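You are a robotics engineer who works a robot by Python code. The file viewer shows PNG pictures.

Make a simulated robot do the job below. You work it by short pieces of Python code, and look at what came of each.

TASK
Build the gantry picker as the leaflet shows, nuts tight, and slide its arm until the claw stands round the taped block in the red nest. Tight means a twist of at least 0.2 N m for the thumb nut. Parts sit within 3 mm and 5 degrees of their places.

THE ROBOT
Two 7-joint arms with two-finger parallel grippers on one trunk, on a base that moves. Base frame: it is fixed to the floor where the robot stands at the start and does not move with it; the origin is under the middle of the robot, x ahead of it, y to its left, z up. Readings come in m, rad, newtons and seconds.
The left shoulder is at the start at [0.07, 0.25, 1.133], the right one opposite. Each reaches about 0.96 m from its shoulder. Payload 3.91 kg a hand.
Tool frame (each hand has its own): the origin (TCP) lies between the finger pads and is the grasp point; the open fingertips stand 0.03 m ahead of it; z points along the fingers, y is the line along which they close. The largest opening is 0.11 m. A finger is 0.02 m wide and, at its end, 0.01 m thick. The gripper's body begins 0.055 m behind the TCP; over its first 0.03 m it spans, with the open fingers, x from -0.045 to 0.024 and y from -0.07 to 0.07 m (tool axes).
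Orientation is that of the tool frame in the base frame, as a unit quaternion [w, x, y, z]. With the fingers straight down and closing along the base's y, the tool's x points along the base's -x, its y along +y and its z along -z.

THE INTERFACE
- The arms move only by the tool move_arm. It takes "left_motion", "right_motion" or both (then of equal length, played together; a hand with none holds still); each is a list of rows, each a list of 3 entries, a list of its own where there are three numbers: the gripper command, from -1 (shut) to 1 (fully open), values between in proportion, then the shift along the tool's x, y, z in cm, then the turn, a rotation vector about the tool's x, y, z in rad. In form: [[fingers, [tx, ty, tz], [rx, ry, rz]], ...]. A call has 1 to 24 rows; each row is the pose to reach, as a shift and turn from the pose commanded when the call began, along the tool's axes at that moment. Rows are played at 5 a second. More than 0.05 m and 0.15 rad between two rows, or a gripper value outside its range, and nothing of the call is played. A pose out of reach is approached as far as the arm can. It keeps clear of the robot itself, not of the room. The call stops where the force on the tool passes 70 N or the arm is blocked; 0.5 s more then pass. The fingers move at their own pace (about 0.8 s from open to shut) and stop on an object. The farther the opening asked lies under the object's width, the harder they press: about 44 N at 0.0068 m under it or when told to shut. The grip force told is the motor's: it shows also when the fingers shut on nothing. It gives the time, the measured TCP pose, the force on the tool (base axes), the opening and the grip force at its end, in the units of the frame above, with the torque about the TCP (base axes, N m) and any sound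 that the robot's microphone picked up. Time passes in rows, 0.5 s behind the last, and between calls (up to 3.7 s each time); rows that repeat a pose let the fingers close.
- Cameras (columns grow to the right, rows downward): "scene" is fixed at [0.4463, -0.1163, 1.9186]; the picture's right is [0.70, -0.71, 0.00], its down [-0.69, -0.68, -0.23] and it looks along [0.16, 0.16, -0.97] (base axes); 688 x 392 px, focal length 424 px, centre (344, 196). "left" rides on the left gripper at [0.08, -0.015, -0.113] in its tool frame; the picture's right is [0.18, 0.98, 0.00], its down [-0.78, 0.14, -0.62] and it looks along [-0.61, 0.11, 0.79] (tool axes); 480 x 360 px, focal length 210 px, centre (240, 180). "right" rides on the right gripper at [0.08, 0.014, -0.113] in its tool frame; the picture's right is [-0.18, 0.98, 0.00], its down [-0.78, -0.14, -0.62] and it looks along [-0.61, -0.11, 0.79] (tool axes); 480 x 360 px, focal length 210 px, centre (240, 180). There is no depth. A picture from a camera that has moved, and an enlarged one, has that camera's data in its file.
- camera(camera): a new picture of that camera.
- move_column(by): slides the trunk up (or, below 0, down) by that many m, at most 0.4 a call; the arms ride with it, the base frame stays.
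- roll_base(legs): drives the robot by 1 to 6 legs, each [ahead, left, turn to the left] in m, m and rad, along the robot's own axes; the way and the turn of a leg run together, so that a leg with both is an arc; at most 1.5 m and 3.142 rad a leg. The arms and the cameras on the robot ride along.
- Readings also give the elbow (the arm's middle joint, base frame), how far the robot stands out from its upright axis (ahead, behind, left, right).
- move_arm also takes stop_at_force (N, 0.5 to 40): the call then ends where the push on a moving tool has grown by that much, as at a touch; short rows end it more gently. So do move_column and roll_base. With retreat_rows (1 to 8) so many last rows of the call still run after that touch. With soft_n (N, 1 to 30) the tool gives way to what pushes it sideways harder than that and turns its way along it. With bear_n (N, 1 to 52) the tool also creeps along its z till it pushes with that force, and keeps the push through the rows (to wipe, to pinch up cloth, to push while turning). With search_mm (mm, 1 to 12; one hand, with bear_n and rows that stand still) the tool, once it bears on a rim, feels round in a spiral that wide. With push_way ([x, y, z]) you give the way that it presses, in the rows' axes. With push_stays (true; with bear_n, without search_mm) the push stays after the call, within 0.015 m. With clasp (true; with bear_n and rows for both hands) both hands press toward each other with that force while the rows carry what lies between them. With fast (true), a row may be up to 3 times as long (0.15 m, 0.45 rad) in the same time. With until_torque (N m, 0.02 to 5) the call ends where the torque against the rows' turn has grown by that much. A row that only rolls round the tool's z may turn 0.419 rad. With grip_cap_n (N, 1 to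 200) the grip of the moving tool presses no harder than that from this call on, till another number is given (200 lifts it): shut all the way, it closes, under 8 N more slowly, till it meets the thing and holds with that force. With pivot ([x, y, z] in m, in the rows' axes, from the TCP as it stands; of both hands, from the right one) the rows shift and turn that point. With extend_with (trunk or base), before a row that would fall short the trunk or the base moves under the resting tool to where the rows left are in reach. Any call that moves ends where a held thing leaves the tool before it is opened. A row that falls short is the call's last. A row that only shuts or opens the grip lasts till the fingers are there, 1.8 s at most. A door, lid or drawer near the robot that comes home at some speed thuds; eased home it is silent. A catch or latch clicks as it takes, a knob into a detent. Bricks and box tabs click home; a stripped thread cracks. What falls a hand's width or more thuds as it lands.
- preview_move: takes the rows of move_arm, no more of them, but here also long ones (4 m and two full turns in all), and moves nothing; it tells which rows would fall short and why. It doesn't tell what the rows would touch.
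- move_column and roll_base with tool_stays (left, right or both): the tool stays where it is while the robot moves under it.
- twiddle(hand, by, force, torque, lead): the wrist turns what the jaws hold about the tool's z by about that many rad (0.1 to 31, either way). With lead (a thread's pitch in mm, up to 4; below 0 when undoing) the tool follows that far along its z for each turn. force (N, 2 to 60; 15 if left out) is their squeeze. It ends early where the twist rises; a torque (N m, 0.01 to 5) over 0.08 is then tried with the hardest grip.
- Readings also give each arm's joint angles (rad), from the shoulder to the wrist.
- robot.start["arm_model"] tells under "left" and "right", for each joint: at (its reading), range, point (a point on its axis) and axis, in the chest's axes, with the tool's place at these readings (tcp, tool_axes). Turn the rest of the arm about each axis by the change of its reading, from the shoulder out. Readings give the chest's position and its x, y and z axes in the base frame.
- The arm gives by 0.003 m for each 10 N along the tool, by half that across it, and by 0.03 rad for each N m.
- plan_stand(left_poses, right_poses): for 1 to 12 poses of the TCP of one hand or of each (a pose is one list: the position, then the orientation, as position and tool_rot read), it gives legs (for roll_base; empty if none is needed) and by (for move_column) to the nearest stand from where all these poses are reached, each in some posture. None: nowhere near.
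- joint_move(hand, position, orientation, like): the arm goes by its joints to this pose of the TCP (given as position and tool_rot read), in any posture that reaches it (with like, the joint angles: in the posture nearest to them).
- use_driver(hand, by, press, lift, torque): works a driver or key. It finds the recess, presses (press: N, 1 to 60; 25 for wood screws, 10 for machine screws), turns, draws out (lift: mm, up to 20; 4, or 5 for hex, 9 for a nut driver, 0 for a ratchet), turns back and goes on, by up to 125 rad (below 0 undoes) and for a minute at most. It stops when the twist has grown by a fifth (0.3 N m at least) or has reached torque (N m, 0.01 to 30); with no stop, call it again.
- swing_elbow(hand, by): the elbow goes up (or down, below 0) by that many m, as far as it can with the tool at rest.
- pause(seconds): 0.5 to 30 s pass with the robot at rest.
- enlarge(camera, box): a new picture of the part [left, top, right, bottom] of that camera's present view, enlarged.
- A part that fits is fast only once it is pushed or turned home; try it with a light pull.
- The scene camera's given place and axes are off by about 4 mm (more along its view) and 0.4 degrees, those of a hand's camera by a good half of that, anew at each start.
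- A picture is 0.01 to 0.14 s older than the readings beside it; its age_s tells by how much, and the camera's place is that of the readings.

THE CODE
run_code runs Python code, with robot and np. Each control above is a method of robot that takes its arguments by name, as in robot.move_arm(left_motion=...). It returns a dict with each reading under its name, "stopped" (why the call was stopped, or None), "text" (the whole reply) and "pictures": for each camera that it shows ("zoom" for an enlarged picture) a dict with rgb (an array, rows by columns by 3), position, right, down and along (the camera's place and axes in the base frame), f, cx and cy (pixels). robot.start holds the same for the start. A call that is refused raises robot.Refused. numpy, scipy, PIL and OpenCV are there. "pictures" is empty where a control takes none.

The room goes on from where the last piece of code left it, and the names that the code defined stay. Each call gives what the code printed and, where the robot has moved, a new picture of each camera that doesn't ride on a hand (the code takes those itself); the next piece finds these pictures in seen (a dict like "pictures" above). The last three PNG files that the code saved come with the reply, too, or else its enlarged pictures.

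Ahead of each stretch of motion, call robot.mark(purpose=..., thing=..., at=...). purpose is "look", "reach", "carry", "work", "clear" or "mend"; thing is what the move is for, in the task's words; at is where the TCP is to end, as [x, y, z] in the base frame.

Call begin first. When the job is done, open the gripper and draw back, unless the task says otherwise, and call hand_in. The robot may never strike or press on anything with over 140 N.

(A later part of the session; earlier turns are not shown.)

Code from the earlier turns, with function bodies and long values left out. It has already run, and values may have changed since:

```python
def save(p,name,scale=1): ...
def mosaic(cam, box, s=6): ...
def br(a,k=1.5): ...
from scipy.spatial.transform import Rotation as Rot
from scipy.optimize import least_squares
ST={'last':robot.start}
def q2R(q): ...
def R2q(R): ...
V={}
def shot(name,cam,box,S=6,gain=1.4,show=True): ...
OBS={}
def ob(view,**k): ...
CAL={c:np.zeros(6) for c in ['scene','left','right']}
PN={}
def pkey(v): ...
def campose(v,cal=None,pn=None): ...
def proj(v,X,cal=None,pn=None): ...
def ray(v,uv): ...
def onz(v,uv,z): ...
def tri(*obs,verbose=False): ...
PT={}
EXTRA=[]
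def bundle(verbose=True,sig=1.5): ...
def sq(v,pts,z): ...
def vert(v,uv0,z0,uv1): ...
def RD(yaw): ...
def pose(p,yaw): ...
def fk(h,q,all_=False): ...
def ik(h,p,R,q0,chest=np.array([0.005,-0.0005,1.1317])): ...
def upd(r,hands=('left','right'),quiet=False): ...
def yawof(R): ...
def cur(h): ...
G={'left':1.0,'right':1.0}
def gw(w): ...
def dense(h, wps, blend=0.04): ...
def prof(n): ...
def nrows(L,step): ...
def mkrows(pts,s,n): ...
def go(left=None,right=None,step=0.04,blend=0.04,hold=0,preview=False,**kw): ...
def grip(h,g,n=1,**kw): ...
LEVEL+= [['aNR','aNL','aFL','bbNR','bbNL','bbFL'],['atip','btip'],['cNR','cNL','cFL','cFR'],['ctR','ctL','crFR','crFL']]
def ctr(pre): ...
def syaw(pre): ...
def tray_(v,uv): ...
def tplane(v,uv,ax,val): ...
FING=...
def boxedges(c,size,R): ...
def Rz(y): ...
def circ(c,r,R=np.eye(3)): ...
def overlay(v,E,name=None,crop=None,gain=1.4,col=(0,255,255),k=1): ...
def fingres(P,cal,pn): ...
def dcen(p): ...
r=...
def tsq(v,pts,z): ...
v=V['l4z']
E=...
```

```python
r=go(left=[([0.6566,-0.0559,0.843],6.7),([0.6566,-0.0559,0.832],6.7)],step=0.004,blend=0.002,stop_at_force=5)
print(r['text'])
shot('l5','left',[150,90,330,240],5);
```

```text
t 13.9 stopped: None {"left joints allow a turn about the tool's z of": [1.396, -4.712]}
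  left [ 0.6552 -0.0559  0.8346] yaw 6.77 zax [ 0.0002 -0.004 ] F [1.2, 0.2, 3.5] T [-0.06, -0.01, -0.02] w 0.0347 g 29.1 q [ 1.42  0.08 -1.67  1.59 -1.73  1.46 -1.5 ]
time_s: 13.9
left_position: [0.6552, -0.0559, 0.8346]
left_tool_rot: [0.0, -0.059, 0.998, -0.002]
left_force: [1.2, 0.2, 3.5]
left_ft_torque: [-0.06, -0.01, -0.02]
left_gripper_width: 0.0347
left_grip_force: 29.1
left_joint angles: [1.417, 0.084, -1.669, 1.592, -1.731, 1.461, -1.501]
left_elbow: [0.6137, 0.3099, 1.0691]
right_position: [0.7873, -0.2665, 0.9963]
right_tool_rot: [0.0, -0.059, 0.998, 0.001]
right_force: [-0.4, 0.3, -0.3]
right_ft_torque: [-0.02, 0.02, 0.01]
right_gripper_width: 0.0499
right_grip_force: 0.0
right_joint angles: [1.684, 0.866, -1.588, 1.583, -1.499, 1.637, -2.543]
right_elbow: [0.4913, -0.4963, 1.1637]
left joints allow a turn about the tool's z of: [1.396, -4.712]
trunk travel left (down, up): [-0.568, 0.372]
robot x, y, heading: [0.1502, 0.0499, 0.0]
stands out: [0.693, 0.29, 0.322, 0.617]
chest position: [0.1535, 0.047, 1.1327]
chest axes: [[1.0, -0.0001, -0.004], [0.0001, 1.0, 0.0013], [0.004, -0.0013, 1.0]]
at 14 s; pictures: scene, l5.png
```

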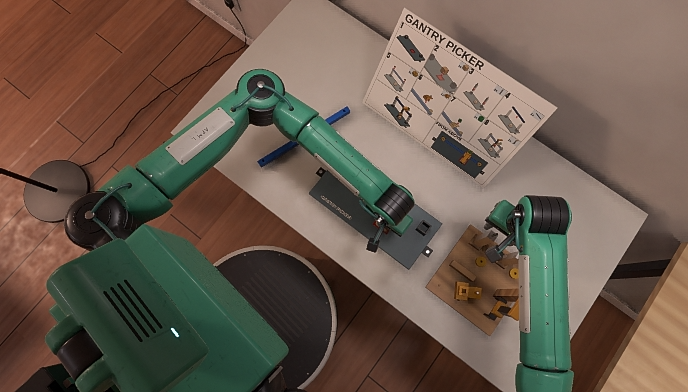

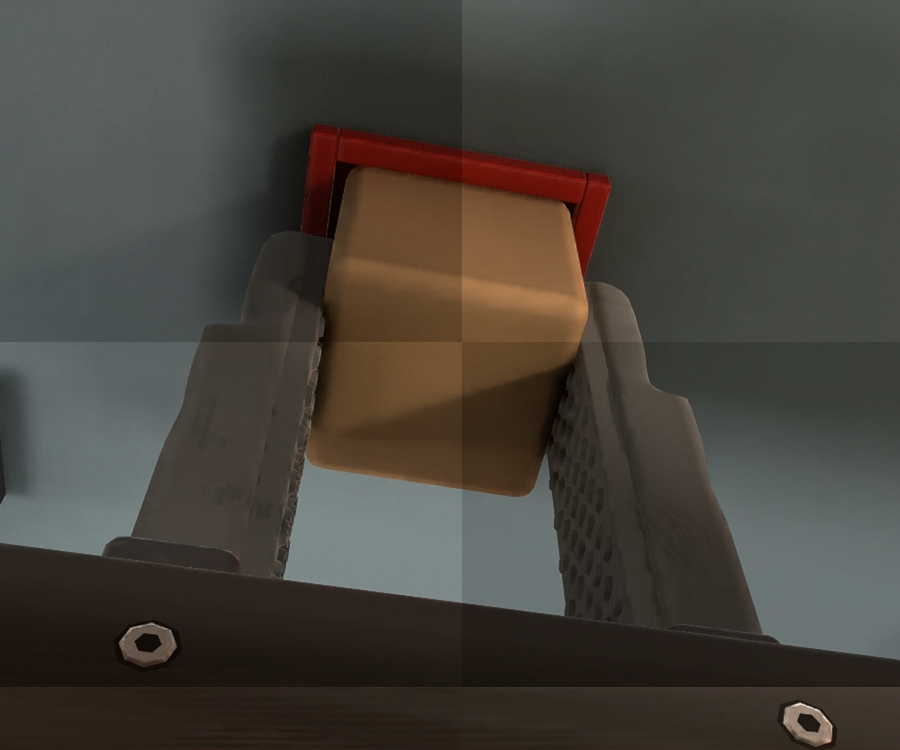

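```python
ob('r2',nut1=(420,274),nut2=(210,410),aNR=(496,478),aNL=(580,464),aFL=(593,541),aFR=(514,555),bbNR=(178,536),bbNL=(255,523),bbFL=(285,594),atip=(544,571),btip=(191,630),
   tFL=(668,428),tFR=(178,518),pFR=(833,264),RFR=(938,152),RFL=(1043,130),RNR=(946,22),ctL=(238,83))
ob('l5',nNR=(312,126),nNL=(613,178))
LEVEL[7].append('aFR')
bundle()
for p in 'pLRn': print(p,ctr(p),syaw(p))
for n in ['aNR','aNL','aFL','bbNR','bbNL','bbFL','atip','btip','nut1','nut2']: print(n,PT[n])
sq('r2',[(496,478),(580,464),(593,541),(514,555)],PT['aNR'][2])
print(tplane('r2',(401,577),2,.03),tplane('r2',(429,660),2,.03),tplane('r2',(671,531),2,.03))
print(onz('r2',(513,346),.80),onz('r2',(574,336),.80))
```

```text
scene [ 2.5332 -1.0774 -2.3474  2.8538 -6.2013  3.0073]
left [-1.2689 -0.3752 -2.7896  5.8908  4.5139 -2.8193]
right [ 2.3857 -0.5318  1.1221  1.232  -0.4986  4.0155]
l0a rms 1.17 []
l0b rms 0.73 []
l1 rms 0.59 []
l2 rms 0.17 []
l4 rms 1.12 []
l4z rms 2.38 []
l5 rms 1.53 []
r0 rms 1.03 []
r0t rms 1.12 []
r1a rms 1.06 []
r1b rms 0.79 []
r2 rms 0.96 []
s2 rms 1.32 []
s_a rms 0.94 []
s_b rms 1.27 []
s_tray rms 1.10 []
p [ 0.667  -0.01    0.7903] (np.float64(6.79), np.float64(153.5), np.float64(338.5))
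L [0.6831 0.1278 0.8232] (np.float64(6.84), np.float64(28.4), np.float64(28.3))
R [ 0.7151 -0.1401  0.8232] (np.float64(6.66), np.float64(28.4), np.float64(28.3))
n [ 0.6569 -0.0566  0.7942] (np.float64(6.82), np.float64(46.9), np.float64(46.7))
aNR [ 0.7795 -0.2778  0.9196]
aNL [ 0.7775 -0.2582  0.9196]
aFL [ 0.797  -0.2558  0.9196]
bbNR [ 0.7893 -0.3571  0.9196]
bbNL [ 0.7869 -0.3372  0.9196]
bbFL [ 0.8064 -0.3349  0.9196]
atip [ 0.7892 -0.2671  0.9486]
btip [ 0.7987 -0.3466  0.9486]
nut1 [ 0.7549 -0.3063  0.8053]
nut2 [ 0.793  -0.3881  0.8053]
c [ 0.7884 -0.2669  0.9196] len [19.7846 19.5745 19.7937 19.9975] ang [  95.9238    6.4595  -82.8516 -173.5649]
[ 0.0109 -0.0257  0.03  ] [-0.0083 -0.0257  0.03  ] [0.0109 0.0256 0.03  ]
[ 0.7799 -0.2789  0.8   ] [ 0.7781 -0.2577  0.8   ]
at 14 s; pictures: none, as the robot has not moved
```

```python
robot.mark(purpose='clear',thing='taped block',at=[0.66,0.39,0.96])
r=grip('left',gw(0.05))
r=go(left=[([0.656,-0.056,0.92],6.7),([0.66,0.39,0.96],-12.2,gw(0.042))],step=0.048)
robot.mark(purpose='reach',thing='first post',at=[0.7884,-0.267,0.905])
r=go(right=[([0.7886,-0.267,0.97],6.75),([0.7886,-0.267,0.905],6.75)],step=0.03)
shot('r3','right',[150,60,330,260],5)
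shot('s3','scene',[320,145,450,260],8);
```

```text
t 14.9 stopped: None {'left_mean force': [0.22, 0.24, -0.17], 'right_mean force': [0.26, 0.03, -0.17], "left joints allow a turn about the tool's z of": [1.396, -4.712]}
  left [ 0.655  -0.0557  0.8347] yaw 6.65 zax [ 0.0002 -0.004 ] F [0.6, 0.5, 1.1] T [0.04, 0.01, -0.02] w 0.0495 g 0.0 q [ 1.42  0.09 -1.67  1.59 -1.73  1.46 -1.5 ]
t 18.6 stopped: None {"left joints allow a turn about the tool's z of": [0.349, -5.411]}
  left [0.66   0.3903 0.9573] yaw -12.17 zax [-0.0016  0.0042] F [0.5, 0.2, -0.6] T [0.01, -0.01, 0.01] w 0.0437 g 0.1 q [ 1.56  1.15 -1.51  2.01 -1.56  1.62 -2.5 ]
t 20.8 stopped: None {"right joints allow a turn about the tool's z of": [5.411, -0.349]}
  right [ 0.7892 -0.2685  0.905 ] yaw 6.77 zax [0. 0.] F [-0.5, 0.5, 0.4] T [0.01, 0.01, 0.0] w 0.0499 g 0.0 q [ 1.55  0.87 -1.62  1.57 -1.59  1.5  -2.55]
at 21 s; pictures: scene, r3.png, s3.png
```

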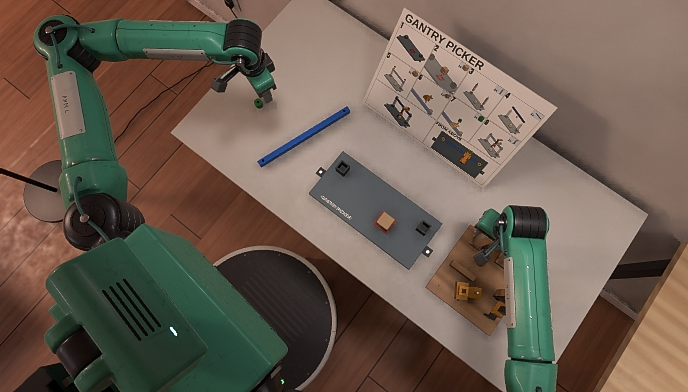

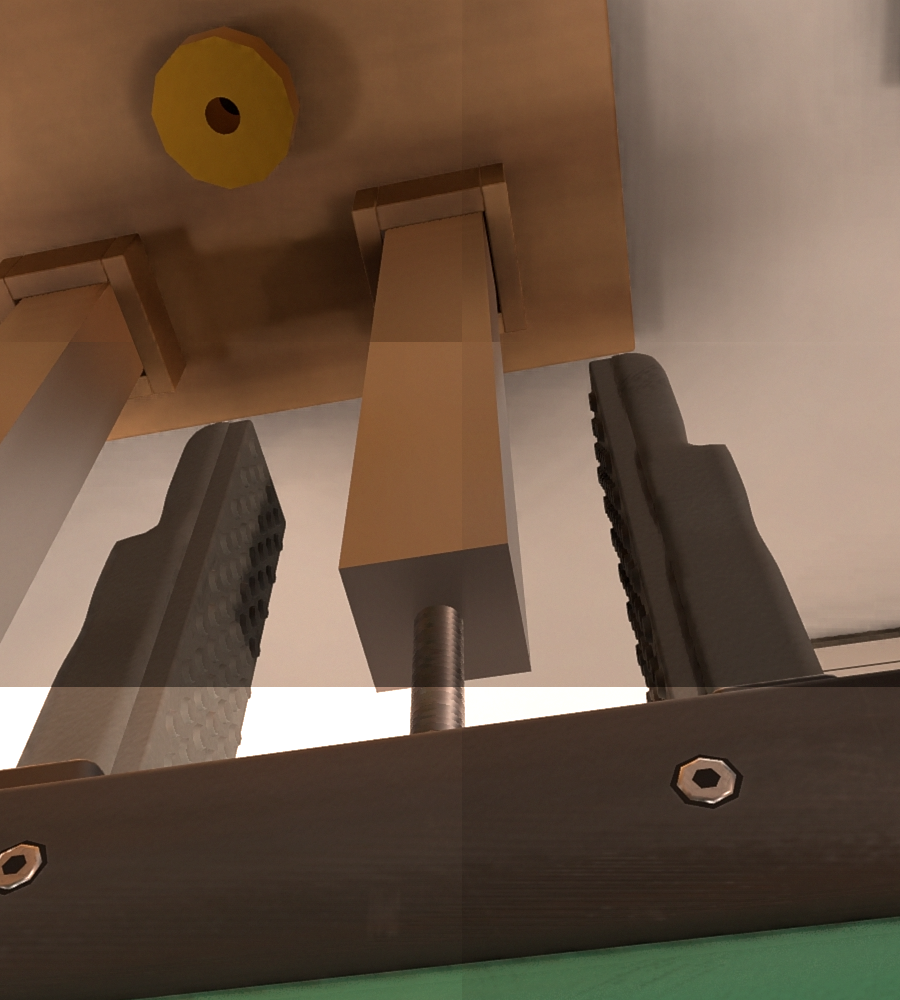

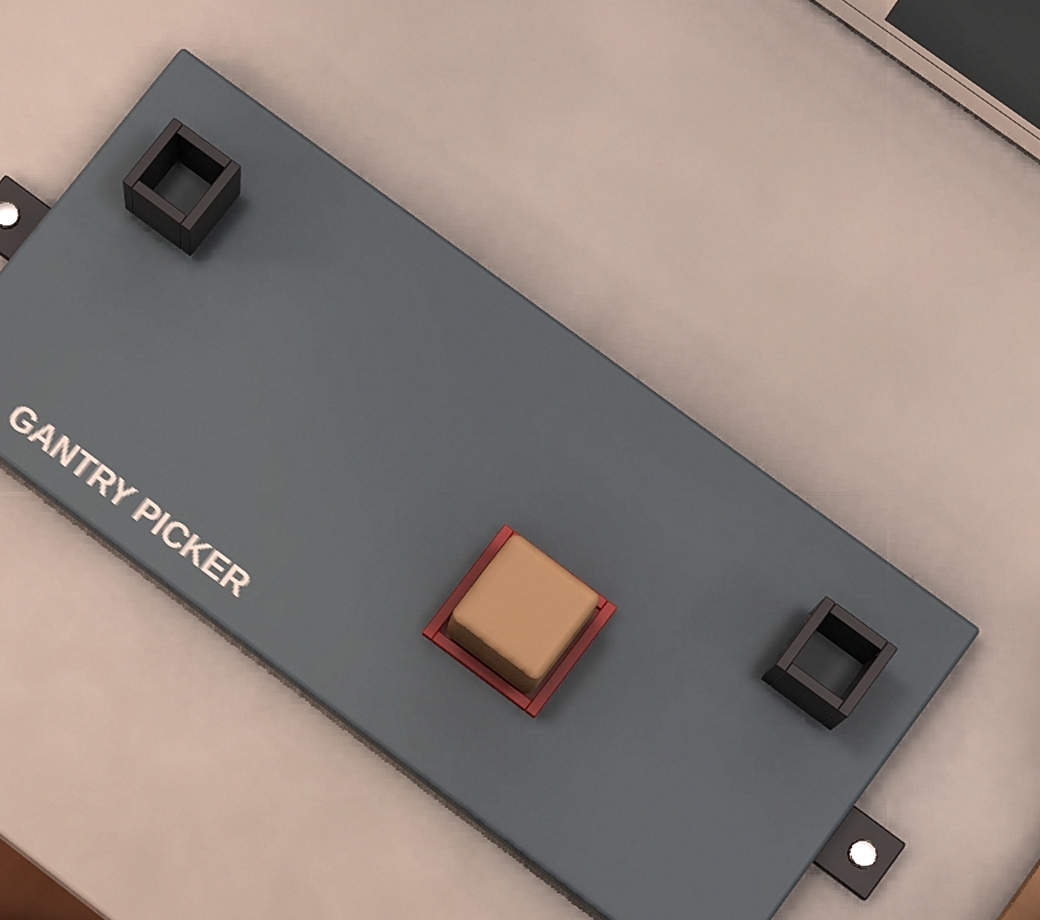

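```python
ob('r3',nut1=(222,115),aNR=(339,569),aNL=(507,543),aFL=(532,671),aFR=(377,692),tFL=(634,349))
bundle(False); print(CAL['right']*1e3)
P=sq('r3',[(339,569),(507,543),(532,671),(377,692)],PT['aNR'][2])
tsq('r3',[(339,569),(507,543),(532,671),(377,692)],0.905-PT['aNR'][2])
print(tplane('r3',(250,420),2,.03),tplane('r3',(286,524),2,.03),tplane('r3',(589,363),2,.03))
def exactR(h):
    P=robot.camera(camera=h)['pictures'][h]; return np.array(P['position']),np.array([P['right'],P['down'],P['along']]).T
# camera mount in tool frame, averaged over views
MT={}
for h in ('left','right'):
    vs=[v for v in V.values() if v['cam']==h]
    MT[h]=Rot.from_matrix([v['tR'].T@v['R'] for v in vs]).mean().as_matrix(); print(h,MT[h].T)
    print(np.array([v['R'].T@(v['tp']-v['pos']) for v in vs]).T)
```

```text
[ 2.5338 -0.283   1.0929  2.1515 -1.2323  4.6681]
c [ 0.7883 -0.2673  0.9188] len [19.7093 19.8295 19.8868 19.6952] ang [  96.8733    7.238   -83.5128 -173.2747]
tool c [  0.7366   1.3208 -13.816 ] len [19.7093 19.8295 19.8868 19.6952] ang [ 89.8933 179.5285 -89.7207   0.0413]
[ 0.0099 -0.0263  0.03  ] [-0.0093 -0.0262  0.03  ] [0.0097 0.0251 0.03  ]
left [[ 0.1783  0.984   0.0002]
 [-0.7757  0.1407 -0.6153]
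 [-0.6054  0.1096  0.7883]]
[[-0.0019 -0.0019 -0.0007  0.0001 -0.0007 -0.0016 -0.0016 -0.001 ]
 [-0.0044 -0.0044 -0.0057 -0.0051 -0.0048 -0.0039 -0.0039 -0.0056]
 [ 0.1396  0.1396  0.1392  0.1408  0.1406  0.1395  0.1395  0.1402]]
right [[-0.1783  0.984  -0.0012]
 [-0.7756 -0.1413 -0.6152]
 [-0.6055 -0.1087  0.7884]]
[[-0.0016 -0.0016  0.0002  0.0002  0.0002 -0.001   0.0001]
 [-0.0066 -0.0066 -0.0055 -0.0055 -0.0055 -0.0047 -0.0053]
 [ 0.1385  0.1385  0.1385  0.1385  0.1385  0.1399  0.139 ]]
at 21 s; pictures: none, as the robot has not moved
```

```python
print(V['l1']['pos']-V['l0a']['pos'],V['r1a']['pos']-V['r0']['pos'])
print(V['l1']['tp']-V['l0a']['tp'],V['r1a']['tp']-V['r0']['tp'])
print(Rot.from_matrix(V['l1']['R']@V['l0a']['R'].T).as_rotvec(),Rot.from_matrix(V['r1a']['R']@V['r0']['R'].T).as_rotvec())
for k,x in PN.items(): print(k[0],np.array(k[1:]),x*1e3)
for n,v in V.items():
    if v['cam']!='scene': print(n,v['tR'].T@(v['pos']-v['tp']),Rot.from_matrix(v['R']@MT[v['cam']].T@v['tR'].T).as_rotvec())
for i in range(3): print(exactR('right')[0])
```

```text
[0.1483 0.047  0.0011] [ 0.1467  0.0467 -0.0001]
[0.1467 0.0482 0.0005] [0.1476 0.0484 0.0004]
[0.0007 0.0011 0.0016] [ 0.0013  0.0025 -0.001 ]
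left [0.4907 0.2057 1.2512] [-0.1385  0.0132 -0.0102 -0.1392 -0.5649 -0.4814]
right [ 0.3633 -0.2193  1.2867] [-0.1272 -0.0322 -0.0075  0.8777 -0.8692  0.6355]
left [0.639  0.2527 1.2523] [ 0.1237 -0.1158 -0.0043  0.8098  0.7713  0.6537]
right [ 0.51   -0.1726  1.2866] [ 0.2841  0.0975  0.0825 -1.4007  1.3635  0.582 ]
left [0.6929 0.4698 0.9899] [ 0.0001  0.0008  0.0002 -0.0024  0.0003  0.0001]
left [ 0.5775 -0.0797  0.9604] [-0.1599  0.1212  0.1259 -0.4136 -0.3304 -0.4562]
left [ 0.5765 -0.0786  0.9485] [ 0.2671 -0.204  -0.0371  0.5193  0.6159  0.1855]
right [ 0.7053 -0.2607  1.1094] [-0.492  -0.1534 -0.1341  0.6978 -1.3461 -0.3009]
right [ 0.7083 -0.2636  1.018 ] [ 0.2005  0.2937 -0.0161 -0.5788  0.3729  0.1193]
l0a [ 0.0816 -0.0128 -0.1126] [ 0.0005 -0.0016 -0.0003]
l0b [ 0.0816 -0.0128 -0.1126] [ 0.0005 -0.0016 -0.0003]
r0 [ 0.0787  0.0157 -0.1131] [-0.0002 -0.0023  0.0006]
r0t [ 0.0787  0.0157 -0.1131] [-0.0002 -0.0023  0.0006]
l1 [ 0.08   -0.014  -0.1132] [ 0.0012 -0.0004  0.0013]
r1 [ 0.0796  0.014  -0.1126] [ 0.001   0.0003 -0.0004]
r1a [ 0.0796  0.014  -0.1126] [ 0.001   0.0003 -0.0004]
r1b [ 0.0796  0.014  -0.1126] [ 0.001   0.0003 -0.0004]
l2 [ 0.0813 -0.0146 -0.1141] [-0.0014 -0.0006 -0.001 ]
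l3 [ 0.0816 -0.0137 -0.1138] [-0.0021 -0.0009 -0.001 ]
l4 [ 0.0813 -0.0132 -0.1126] [-0.0002  0.0032  0.0005]
l4z [ 0.0813 -0.0132 -0.1126] [-0.0002  0.0032  0.0005]
r2 [ 0.0807  0.0156 -0.1133] [-0.0016  0.0009  0.0001]
l5 [ 0.0809 -0.0137 -0.1138] [ 0.0011 -0.0015  0.0002]
r3 [ 0.0798  0.0144 -0.113 ] [-0.0015  0.0025 -0.    ]
[ 0.7083 -0.2636  1.018 ]
[ 0.7083 -0.2636  1.018 ]
[ 0.7083 -0.2636  1.018 ]
at 21 s; pictures: none, as the robot has not moved
```

```python
MP={'left':np.array([0.0802,-0.0145,-0.113]),'right':np.array([0.0802,0.0145,-0.113])}
def fuse(v):
    if v['cam']=='scene' or v.get('fused'): return
    h=v['cam']; R2=v['R']@MT[h].T
    R=Rot.from_matrix([R2,R2,v['tR']]).mean().as_matrix()
    tp=(v['tp']+v['pos']-R@MP[h])/2
    v.update(tp=tp,tR=R,pos=tp+R@MP[h],R=R@MT[h],fused=True)
for v in V.values(): fuse(v)
_shot=shot
def shot(*a,**k):
    v=_shot(*a,**k); fuse(v); return v
PN.clear()
import inspect
def bundle(verbose=True,sig=1.2):
    cnt={}
    for (v,n) in OBS: cnt.setdefault(n,set()).add(pkey(V[v]))
    names=sorted(n for n in cnt if len(cnt[n])>1)
    for n in names:
        if n not in PT: PT[n]=tri(*[(v,uv) for (v,m),uv in OBS.items() if m==n])
    cams=['scene','left','right']
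    views=sorted({v for v,_ in OBS})
    keys=sorted({pkey(V[v]) for v in views if V[v]['cam']!='scene'})
    idx={n:i for i,n in enumerate(names)}
    byv={v:([idx[n] for (w,n) in OBS if w==v and n in idx],np.array([uv for (w,n),uv in OBS.items() if w==v and n in idx])) for v in views}
    x0=np.concatenate([CAL[c] for c in cams]+[PN.get(k,np.zeros(6)) for k in keys]+[PT[n] for n in names])
    def un(x):
        return {c:x[6*i:6*i+6] for i,c in enumerate(cams)},{k:x[18+6*i:24+6*i] for i,k in enumerate(keys)},x[18+6*len(keys):].reshape(-1,3)
    def res(x):
        cal,pn,X=un(x); r=[]
        for v,(ii,uv) in byv.items():
            if len(ii): r.append(((proj(v,X[ii],cal,pn)-uv)/sig).ravel())
        r.append(cal['scene']/[.003,.003,.006,.005,.005,.005])
        for c in cams[1:]: r.append(cal[c]/[.0017,.0017,.003,.003,.003,.003])
        for k in keys: r.append(pn[k]/[.0004,.0004,.0004,.001,.001,.001])
        for g in LEVEL:
            z=X[[idx[n] for n in g if n in idx],2]
            if len(z)>1: r.append((z-z.mean())/.0002)
        P={n:X[i] for n,i in idx.items()}
        for e in EXTRA: r.append(np.ravel(e(P,cal,pn)))
        return np.concatenate(r)
    s=least_squares(res,x0,loss='soft_l1',f_scale=2.0,x_scale=1e-3,max_nfev=15)
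    cal,pn,X=un(s.x); CAL.update(cal); PN.update(pn)
    for n,i in idx.items(): PT[n]=X[i]
    if verbose:
        for c in cams: print(c,CAL[c]*1e3)
        for v,(ii,uv) in byv.items():
            if not len(ii): continue
            e=np.linalg.norm(proj(v,X[ii])-uv,axis=1)
            if e.max()>3.5: print(v,'rms %.2f'%np.sqrt((e**2).mean()),[(names[i],round(x,1)) for i,x in zip(ii,e) if x>3.5])
    return s
def scaleres(P,cal,pn):
    c=lambda pre: np.mean([P[pre+k] for k in ('FL','FR','NL','NR')],0)
    return [(np.linalg.norm(c('L')-c('R'))-0.27)/.0003,(np.linalg.norm(P['bN']-P['bF'])-0.27)/.0003]
EXTRA.append(scaleres)
bundle()
for p in 'pLRn': print(p,ctr(p),syaw(p))
Pa=sq('r3',[(339,569),(507,543),(532,671),(377,692)],PT['aNR'][2]).mean(0)
def meas(h):
    p,R=exactR(h); v=dict(cam=h,pos=p,R=R,tp=np.array(ST['last'][h+'_position']),tR=q2R(ST['last'][h+'_tool_rot'])); fuse(v); return v['tp'],v['tR']
def toolpose(view):
    # tool pose as the fit has it
    v=V[view]; p1,R1=campose(v); p0,R0=campose(v,None,{}); D=R1@R0.T
    return p1+D@(v['tp']-p0), D@v['tR']
def tray_(v,uv):
    tp,tR=toolpose(v); p,d=ray(v,uv); return tR.T@(p-tp), tR.T@d
CMD={h:meas(h) for h in ('left','right')}
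CMD['right']=toolpose('r3')
def cur(h): return CMD[h]
def settle(h,gain):
    p,R=meas(h); cp,cR=CMD[h]; e=Rot.from_matrix(R@cR.T).as_rotvec()
    print('   ',h,'meas-cmd mm',((p-cp)*1e3).round(1),'mrad',(e*1e3).round(1),'meas',p)
    CMD[h]=(cp+gain*(p-cp),Rot.from_rotvec(gain*e).as_matrix()@cR)
def go(left=None,right=None,step=0.04,blend=0.04,hold=0,preview=False,gain=0.25,**kw):
    D={h:dense(h,w,blend) for h,w in (('left',left),('right',right)) if w is not None}
    n=min(24-hold,max(nrows(s[-1],step) for _,s in D.values()))
    args={}
    for h,(p,s) in D.items():
        rows=mkrows(p,s,n); args[h+'_motion']=rows+[rows[-1]]*hold
    if preview:
        print(n,robot.preview_move(**args)['text']); return
    return play(args,gain,**kw)
def play(args,gain=0.25,**kw):
    r=robot.move_arm(**args,**kw); hs=[k[:-7] for k in args]
    upd(r,hs)
    for h in hs:
        row=args[h+'_motion'][-1]; G[h]=row[0]; p,R=CMD[h]
        CMD[h]=(p+R@np.array(row[1])/100,R@Rot.from_rotvec(row[2]).as_matrix())
        loose=r['stopped'] or 'bear_n' in kw or 'soft_n' in kw
        settle(h,1.0 if loose else (gain if np.linalg.norm(r[h+'_force'])<3 else 0))
    return r
def upd(r,hands=('left','right'),quiet=False):
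    ST['last']={**ST['last'],**{k:v for k,v in r.items() if k!='pictures'}}
    known=set(robot.start.keys())
    print('t',r.get('time_s'),'stopped:',r['stopped'],{k:v for k,v in r.items() if k not in known and 'allow' not in k})
    for h in hands:
        if h+'_position' in r:
            print(' ',h,'yaw %.2f'%yawof(q2R(r[h+'_tool_rot'])),'F',r[h+'_force'],'T',r[h+'_ft_torque'],'w',r[h+'_gripper_width'],'g',r[h+'_grip_force'],'q',np.round(r[h+'_joint angles'],2))
    return r
def grip(h,g,n=1,to=None,**kw):
    d=[0,0,0] if to is None else [float(x) for x in CMD[h][1].T@(np.array(to)-CMD[h][0])*100]
    return play({h+'_motion':[[g,d,[0,0,0]]]*n},0,**kw)
print(CMD['right'][0],Pa)
r=grip('right',-1,n=4,to=[Pa[0],Pa[1]+0.0003,CMD['right'][0][2]])
shot('r4','right',[150,60,330,260],5);
```

```text
scene [ 1.5791 -3.3994 -4.5369  0.909  -6.2374  3.5537]
left [ 0.6048 -1.326  -3.6326  4.2596  4.2277 -2.9696]
right [ 3.2398  0.3171 -0.1746  2.1556 -1.7279  4.2169]
p [ 0.6664 -0.0094  0.7903] (np.float64(6.77), np.float64(153.7), np.float64(339.1))
L [0.6825 0.1286 0.8234] (np.float64(6.79), np.float64(28.5), np.float64(28.4))
R [ 0.7146 -0.1396  0.8234] (np.float64(6.63), np.float64(28.4), np.float64(28.3))
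n [ 0.6562 -0.056   0.7943] (np.float64(6.75), np.float64(47.0), np.float64(46.8))
c [ 0.788  -0.2667  0.9201] len [19.7565 19.8765 19.9352 19.7446] ang [  96.8867    7.2234  -83.4917 -173.2916]
[ 0.7894 -0.2685  0.9051] [ 0.788  -0.2667  0.9201]
t 21.7 stopped: None {'left_mean force': [-0.09, 0.11, -0.35], 'right_mean force': [-0.02, 0.23, 0.15]}
  right yaw 6.77 F [0.1, -0.7, -0.5] T [0.0, -0.01, 0.02] w 0.0194 g 44.0 q [ 1.55  0.87 -1.62  1.58 -1.59  1.5  -2.55]
    right meas-cmd mm [-0.2 -0.6 -0.3] mrad [-0.3  1.   1. ] meas [ 0.7878 -0.267   0.9048]
at 22 s; pictures: scene, r4.png
```

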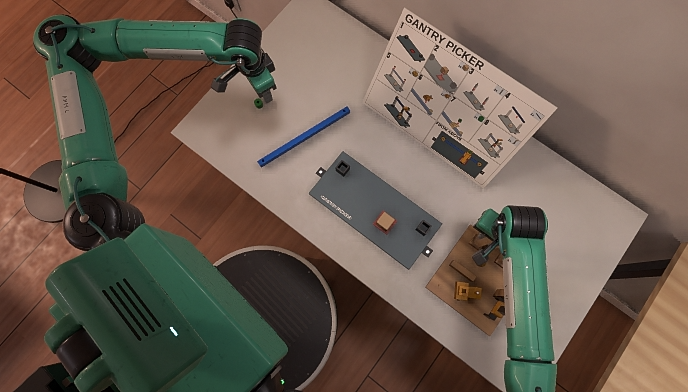

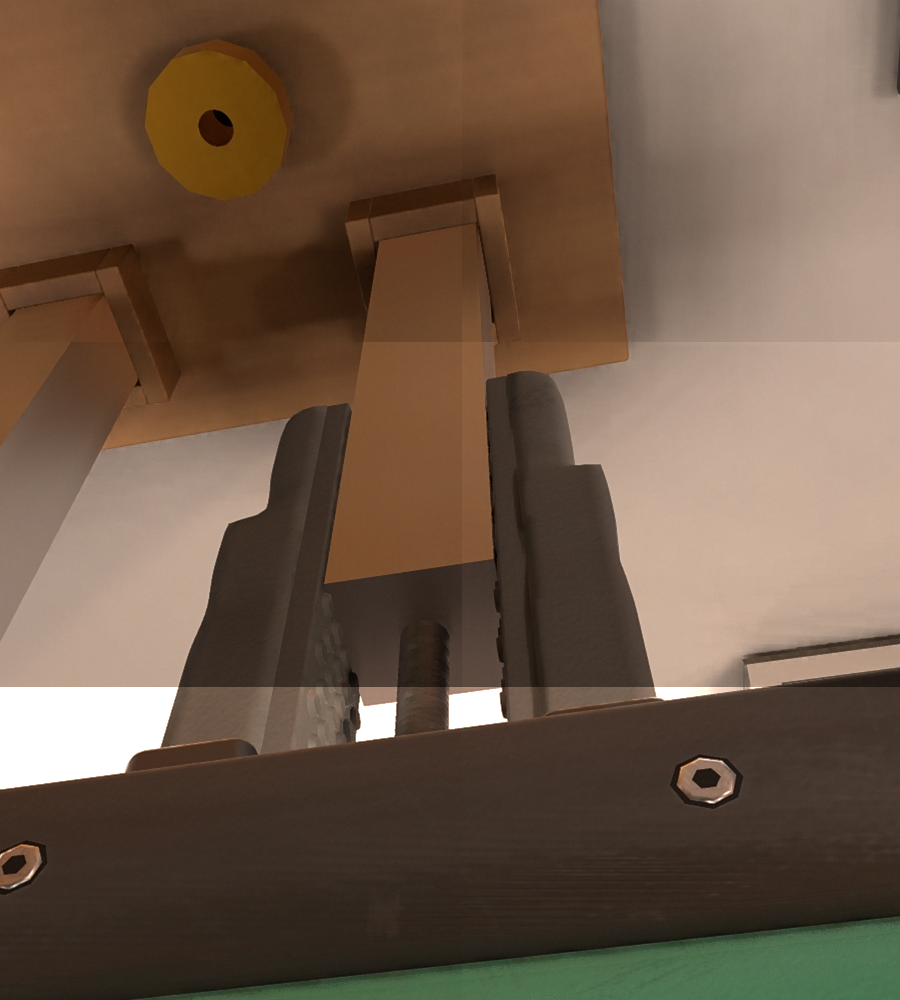

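```python
SL=ctr('L'); SR=ctr('R')
robot.mark(purpose='carry',thing='first post',at=[SL[0],SL[1],0.905])
p=CMD['right'][0]
r=go(right=[([p[0],p[1],0.975],6.77),([SL[0],SL[1],0.975],6.77),([SL[0],SL[1],0.943],6.77)],step=0.04,blend=0.03)
shot('r5','right',[190,50,290,130],10,gain=2)
shot('l6','left',[0,0,480,220],3,gain=1.6);
```

```text
t 25.1 stopped: None {}
  right yaw 6.77 F [-0.3, -0.3, -1.0] T [-0.02, -0.01, 0.01] w 0.0194 g 44.4 q [ 1.62  0.14 -1.61  1.6  -1.52  1.53 -1.8 ]
    right meas-cmd mm [0.2 0.2 0.3] mrad [-0.1  1.7 -0.2] meas [0.6826 0.1288 0.9433]
at 25 s; pictures: scene, r5.png, l6.png
```

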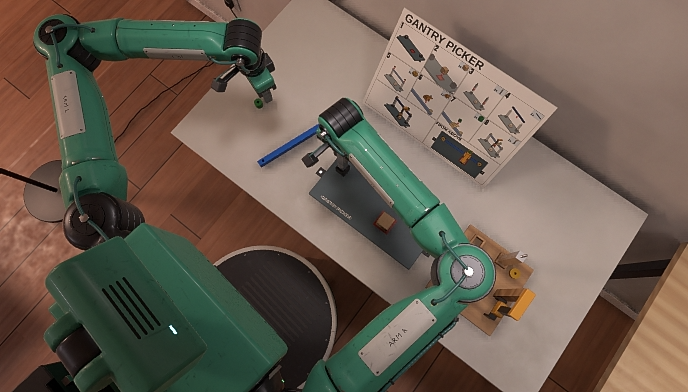

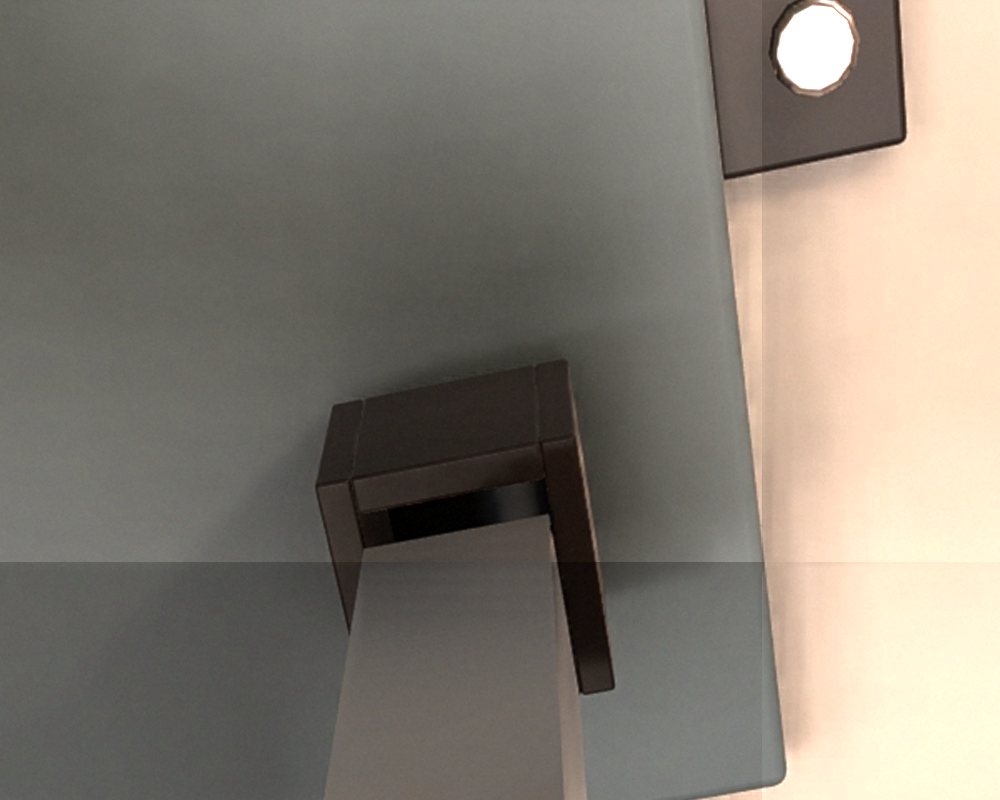

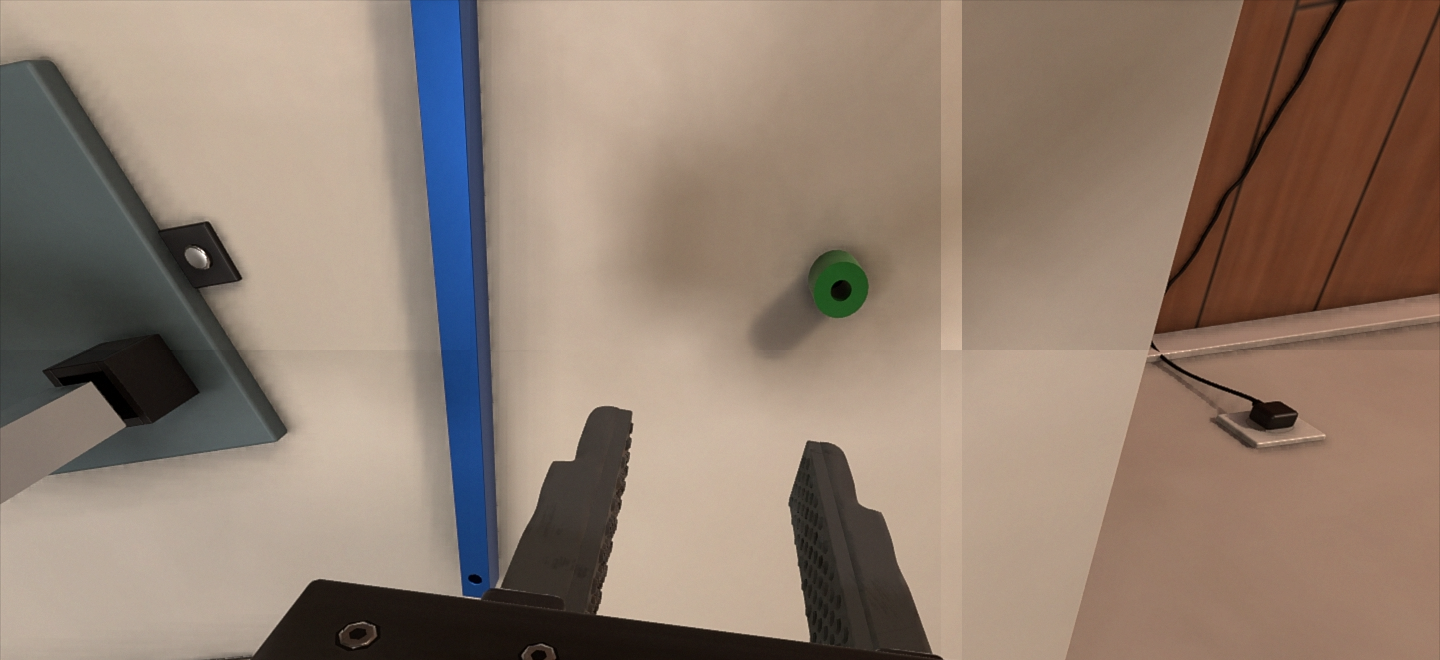

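```python
shot('l6z','left',[0,70,100,165],10,gain=3);
```

```text
at 25 s; pictures: l6z.png
```

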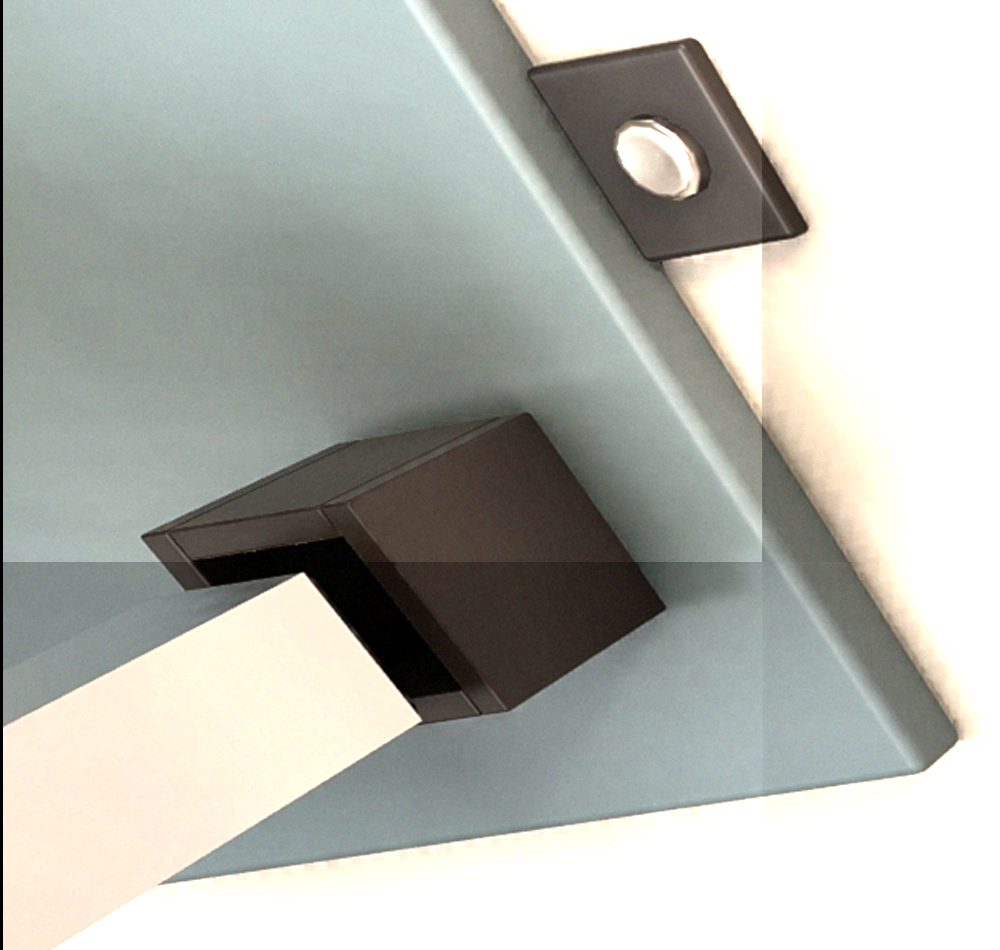

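```python
ob('r5',LNR=(315,486),LNL=(575,435),LFL=(615,690),scL=(815,47),pFL=(787,783))
ob('l6z',LNR=(140,537),LNL=(347,501),LFL=(508,710),scL=(657,159),pFL=(919,772))
ob('l6',green=(841,290),bF=(474.5,579))
bundle()
for p in 'pLRn': print(p,ctr(p),syaw(p))
KY=6.77; KR=Rz(KY)
a=tri(('r5',(550,514)),('l6z',(302,572)),verbose=True); b=tri(('r5',(546,478)),('l6z',(343,536)),verbose=True)
print(a,b,KR.T@(a-b)*1e3, KR.T@(a-ctr('L'))*1e3,KR.T@(b-ctr('L'))*1e3)
print(KR.T@(onz('r5',(363,548),a[2])-ctr('L'))*1e3,KR.T@(onz('l6z',(421,718),a[2])-ctr('L'))*1e3)
print(KR.T@(onz('r5',(358,513),b[2])-ctr('L'))*1e3,KR.T@(onz('l6z',(461,690),b[2])-ctr('L'))*1e3)
print(toolpose('r5')[0],CMD['right'][0])
```

```text
scene [ 1.5202 -3.3786 -4.5209  0.7771 -6.2835  2.9789]
left [ 0.6503 -1.187  -3.6497  5.1607  4.1894 -3.583 ]
right [ 3.2438  0.3327 -0.1382  2.2398 -1.7628  3.8898]
p [ 0.6661 -0.0094  0.7907] (np.float64(6.82), np.float64(153.6), np.float64(338.9))
L [0.6823 0.1286 0.8232] (np.float64(6.9), np.float64(28.5), np.float64(28.4))
R [ 0.7145 -0.1396  0.8232] (np.float64(6.66), np.float64(28.4), np.float64(28.3))
n [ 0.6561 -0.056   0.7943] (np.float64(6.77), np.float64(47.0), np.float64(46.8))
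miss mm [np.float64(0.01), np.float64(0.01)]
miss mm [np.float64(0.03), np.float64(0.03)]
[0.672  0.1379 0.8309] [0.6707 0.1377 0.8231] [1.4024 0.0303 7.7721] [-9.0326 10.4633  7.6663] [-10.4349  10.433   -0.1058]
[-9.1798 -9.7497  7.6663] [10.7604 10.6749  7.6663]
[-10.5803 -10.3875  -0.1058] [10.6523 10.1062 -0.1058]
[0.6828 0.1286 0.9433] [0.6825 0.1286 0.9431]
at 25 s; pictures: none, as the robot has not moved
```

```python
p=CMD['right'][0]+KR@[-0.0009,-0.0004,0]
r=go(right=[([p[0],p[1],0.940],),([p[0],p[1],0.900],)],step=0.005,blend=0.001,stop_at_force=10)
shot('r6','right',[170,70,310,220],5,gain=2);
```

```text
t 27.9 stopped: stopped in row 11 (right hand): the force on the tool changed by as much as was asked; the commanded pose now lies on the row's line, as far along as the tool got {'stopped in row 11 (right hand)': "the force on the tool changed by as much as was asked; the commanded pose now lies on the row's line, as far along as the tool got"}
  right yaw 6.77 F [-0.1, -1.1, 0.8] T [0.0, -0.05, 0.01] w 0.0194 g 44.2 q [ 1.57  0.14 -1.65  1.6  -1.58  1.49 -1.8 ]
    right meas-cmd mm [-0.3  0.1  6.7] mrad [-0.1 -0.9 -0.1] meas [0.6814 0.1282 0.9067]
at 28 s; pictures: scene, r6.png
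```

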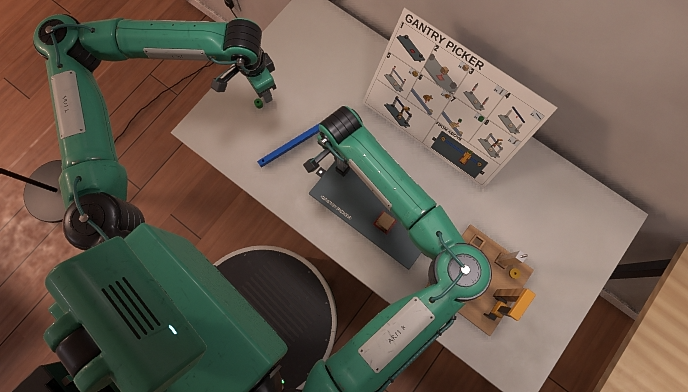

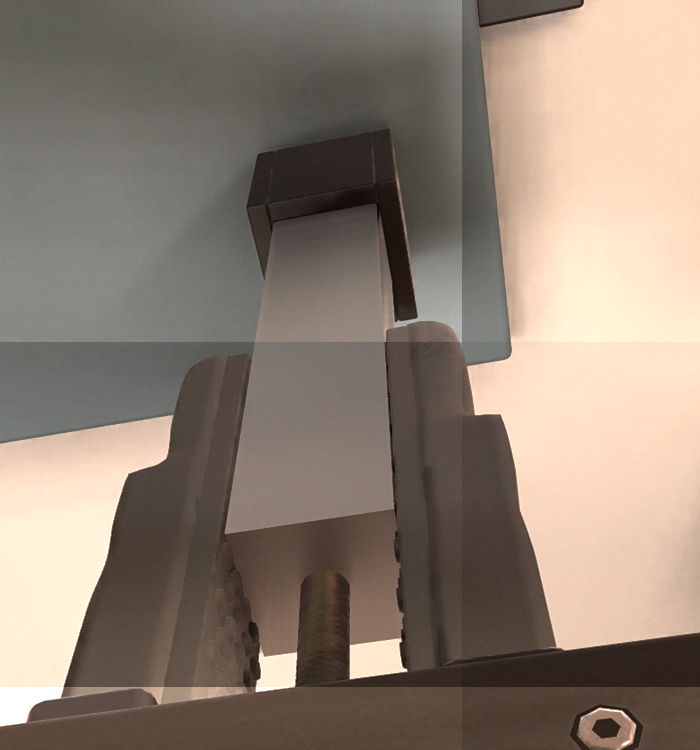

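```python
robot.mark(purpose='work',thing='first post',at=[0.6815,0.1282,0.905])
r=grip('right',-1,n=4,bear_n=25)
print(r['text'][:300])
shot('r7','right',[170,70,310,220],5,gain=2);
```

```text
t 28.9 stopped: None {'left_mean force': [0.16, -0.07, -0.13], 'right_mean force': [0.13, -1.41, 17.28]}
  right yaw 6.88 F [-0.5, -2.1, 24.7] T [-0.2, 0.09, 0.01] w 0.0194 g 44.2 q [ 1.57  0.14 -1.65  1.59 -1.58  1.49 -1.8 ]
    right meas-cmd mm [-0.5  0.9 -0.1] mrad [-1.6 -1.2  0.7] meas [0.6809 0.1292 0.9066]
time_s: 28.9
left_position: [0.66, 0.3906, 0.9581]
left_tool_rot: [-0.001, 0.106, 0.994, 0.002]
left_force: [0.0, 0.3, -0.3]
left_mean force: [0.16, -0.07, -0.13]
left_ft_torque: [-0.03, -0.02, 0.02]
left_gripper_width: 0.0437
left_grip_force: 0.0
left_joint angles: [1.569, 1.145, -1.52, 2.004, -1.5
at 29 s; pictures: scene, r7.png
```

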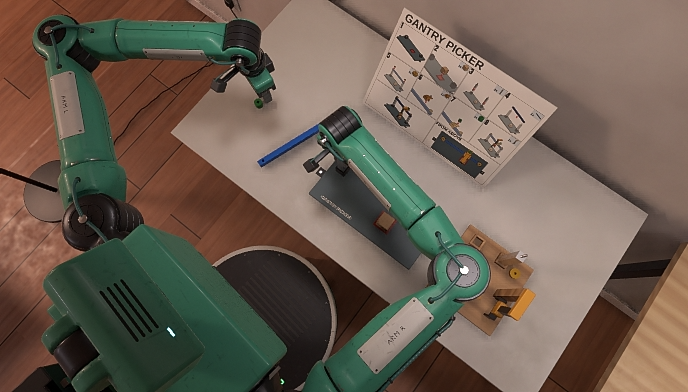

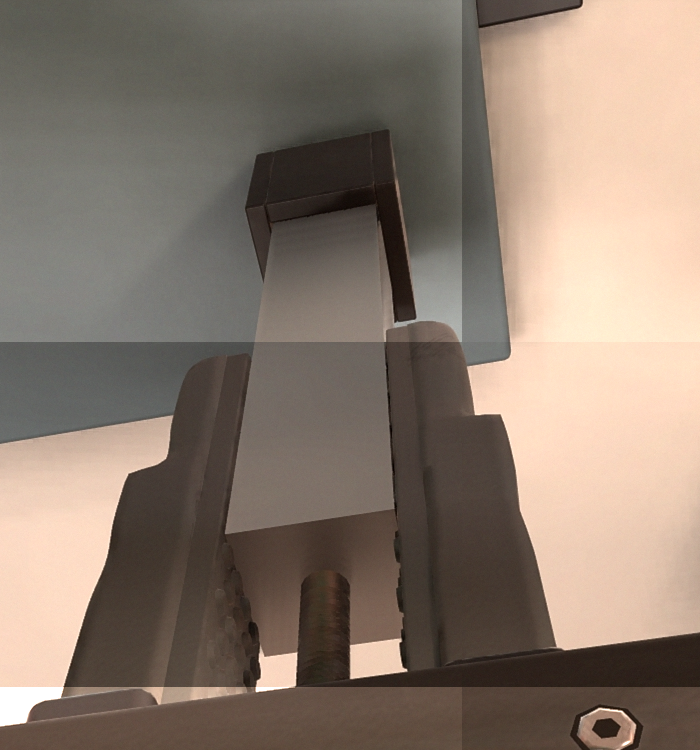

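```python
robot.mark(purpose='clear',thing='first post',at=[0.6815,0.1285,1.0])
r=grip('right',gw(0.042))
Pb=(PT['bbNR']+PT['bbFL'])/2; print(Pb)
Bc=(PT['bN']+PT['bF'])/2; d=PT['bF']-PT['bN']; By=np.degrees(np.arctan2(d[1],d[0])); print(Bc,By)
robot.mark(purpose='reach',thing='second post',at=[Pb[0],Pb[1],0.905])
p=CMD['right'][0]
r=go(right=[([p[0],p[1],1.02],6.77),([Pb[0],Pb[1],1.02],6.77),([Pb[0],Pb[1],0.96],6.77)],
     left=[([Bc[0],Bc[1],0.87],By)],step=0.048,blend=0.03)
shot('r8','right',[110,20,350,220],5)
shot('l7','left',[0,0,480,220],3);
```

```text
t 30.1 stopped: None {'left_mean force': [-0.12, -0.06, 0.17], 'right_mean force': [-0.31, 0.18, 1.13]}
  right yaw 6.77 F [0.2, 0.0, 0.5] T [0.0, 0.01, 0.01] w 0.0421 g 0.0 q [ 1.57  0.14 -1.65  1.6  -1.57  1.49 -1.8 ]
    right meas-cmd mm [ 2.1 -0.5 -0.9] mrad [-0.   4.6  0.2] meas [0.6831 0.1286 0.9057]
[ 0.7976 -0.346   0.92  ]
[0.677  0.2758 0.7992] -12.206357327091196
t 34.4 stopped: None {}
  left yaw -12.29 F [-0.2, -0.5, 0.2] T [0.0, -0.01, 0.04] w 0.0437 g 0.1 q [ 1.44  0.88 -1.59  1.97 -1.7   1.49 -2.26]
  right yaw 6.77 F [0.4, -0.4, -0.1] T [0.01, 0.01, 0.03] w 0.0421 g 0.1 q [ 1.6   0.96 -1.58  1.49 -1.56  1.57 -2.73]
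    left meas-cmd mm [-0.6 -0.7 -0.6] mrad [-0.  -0.3 -1.5] meas [0.6764 0.2751 0.8694]
    right meas-cmd mm [ -0.3  -0.6 -13.4] mrad [ 5.3 -0.7 -0. ] meas [ 0.7973 -0.3466  0.9466]
at 34 s; pictures: scene, r8.png, l7.png
```

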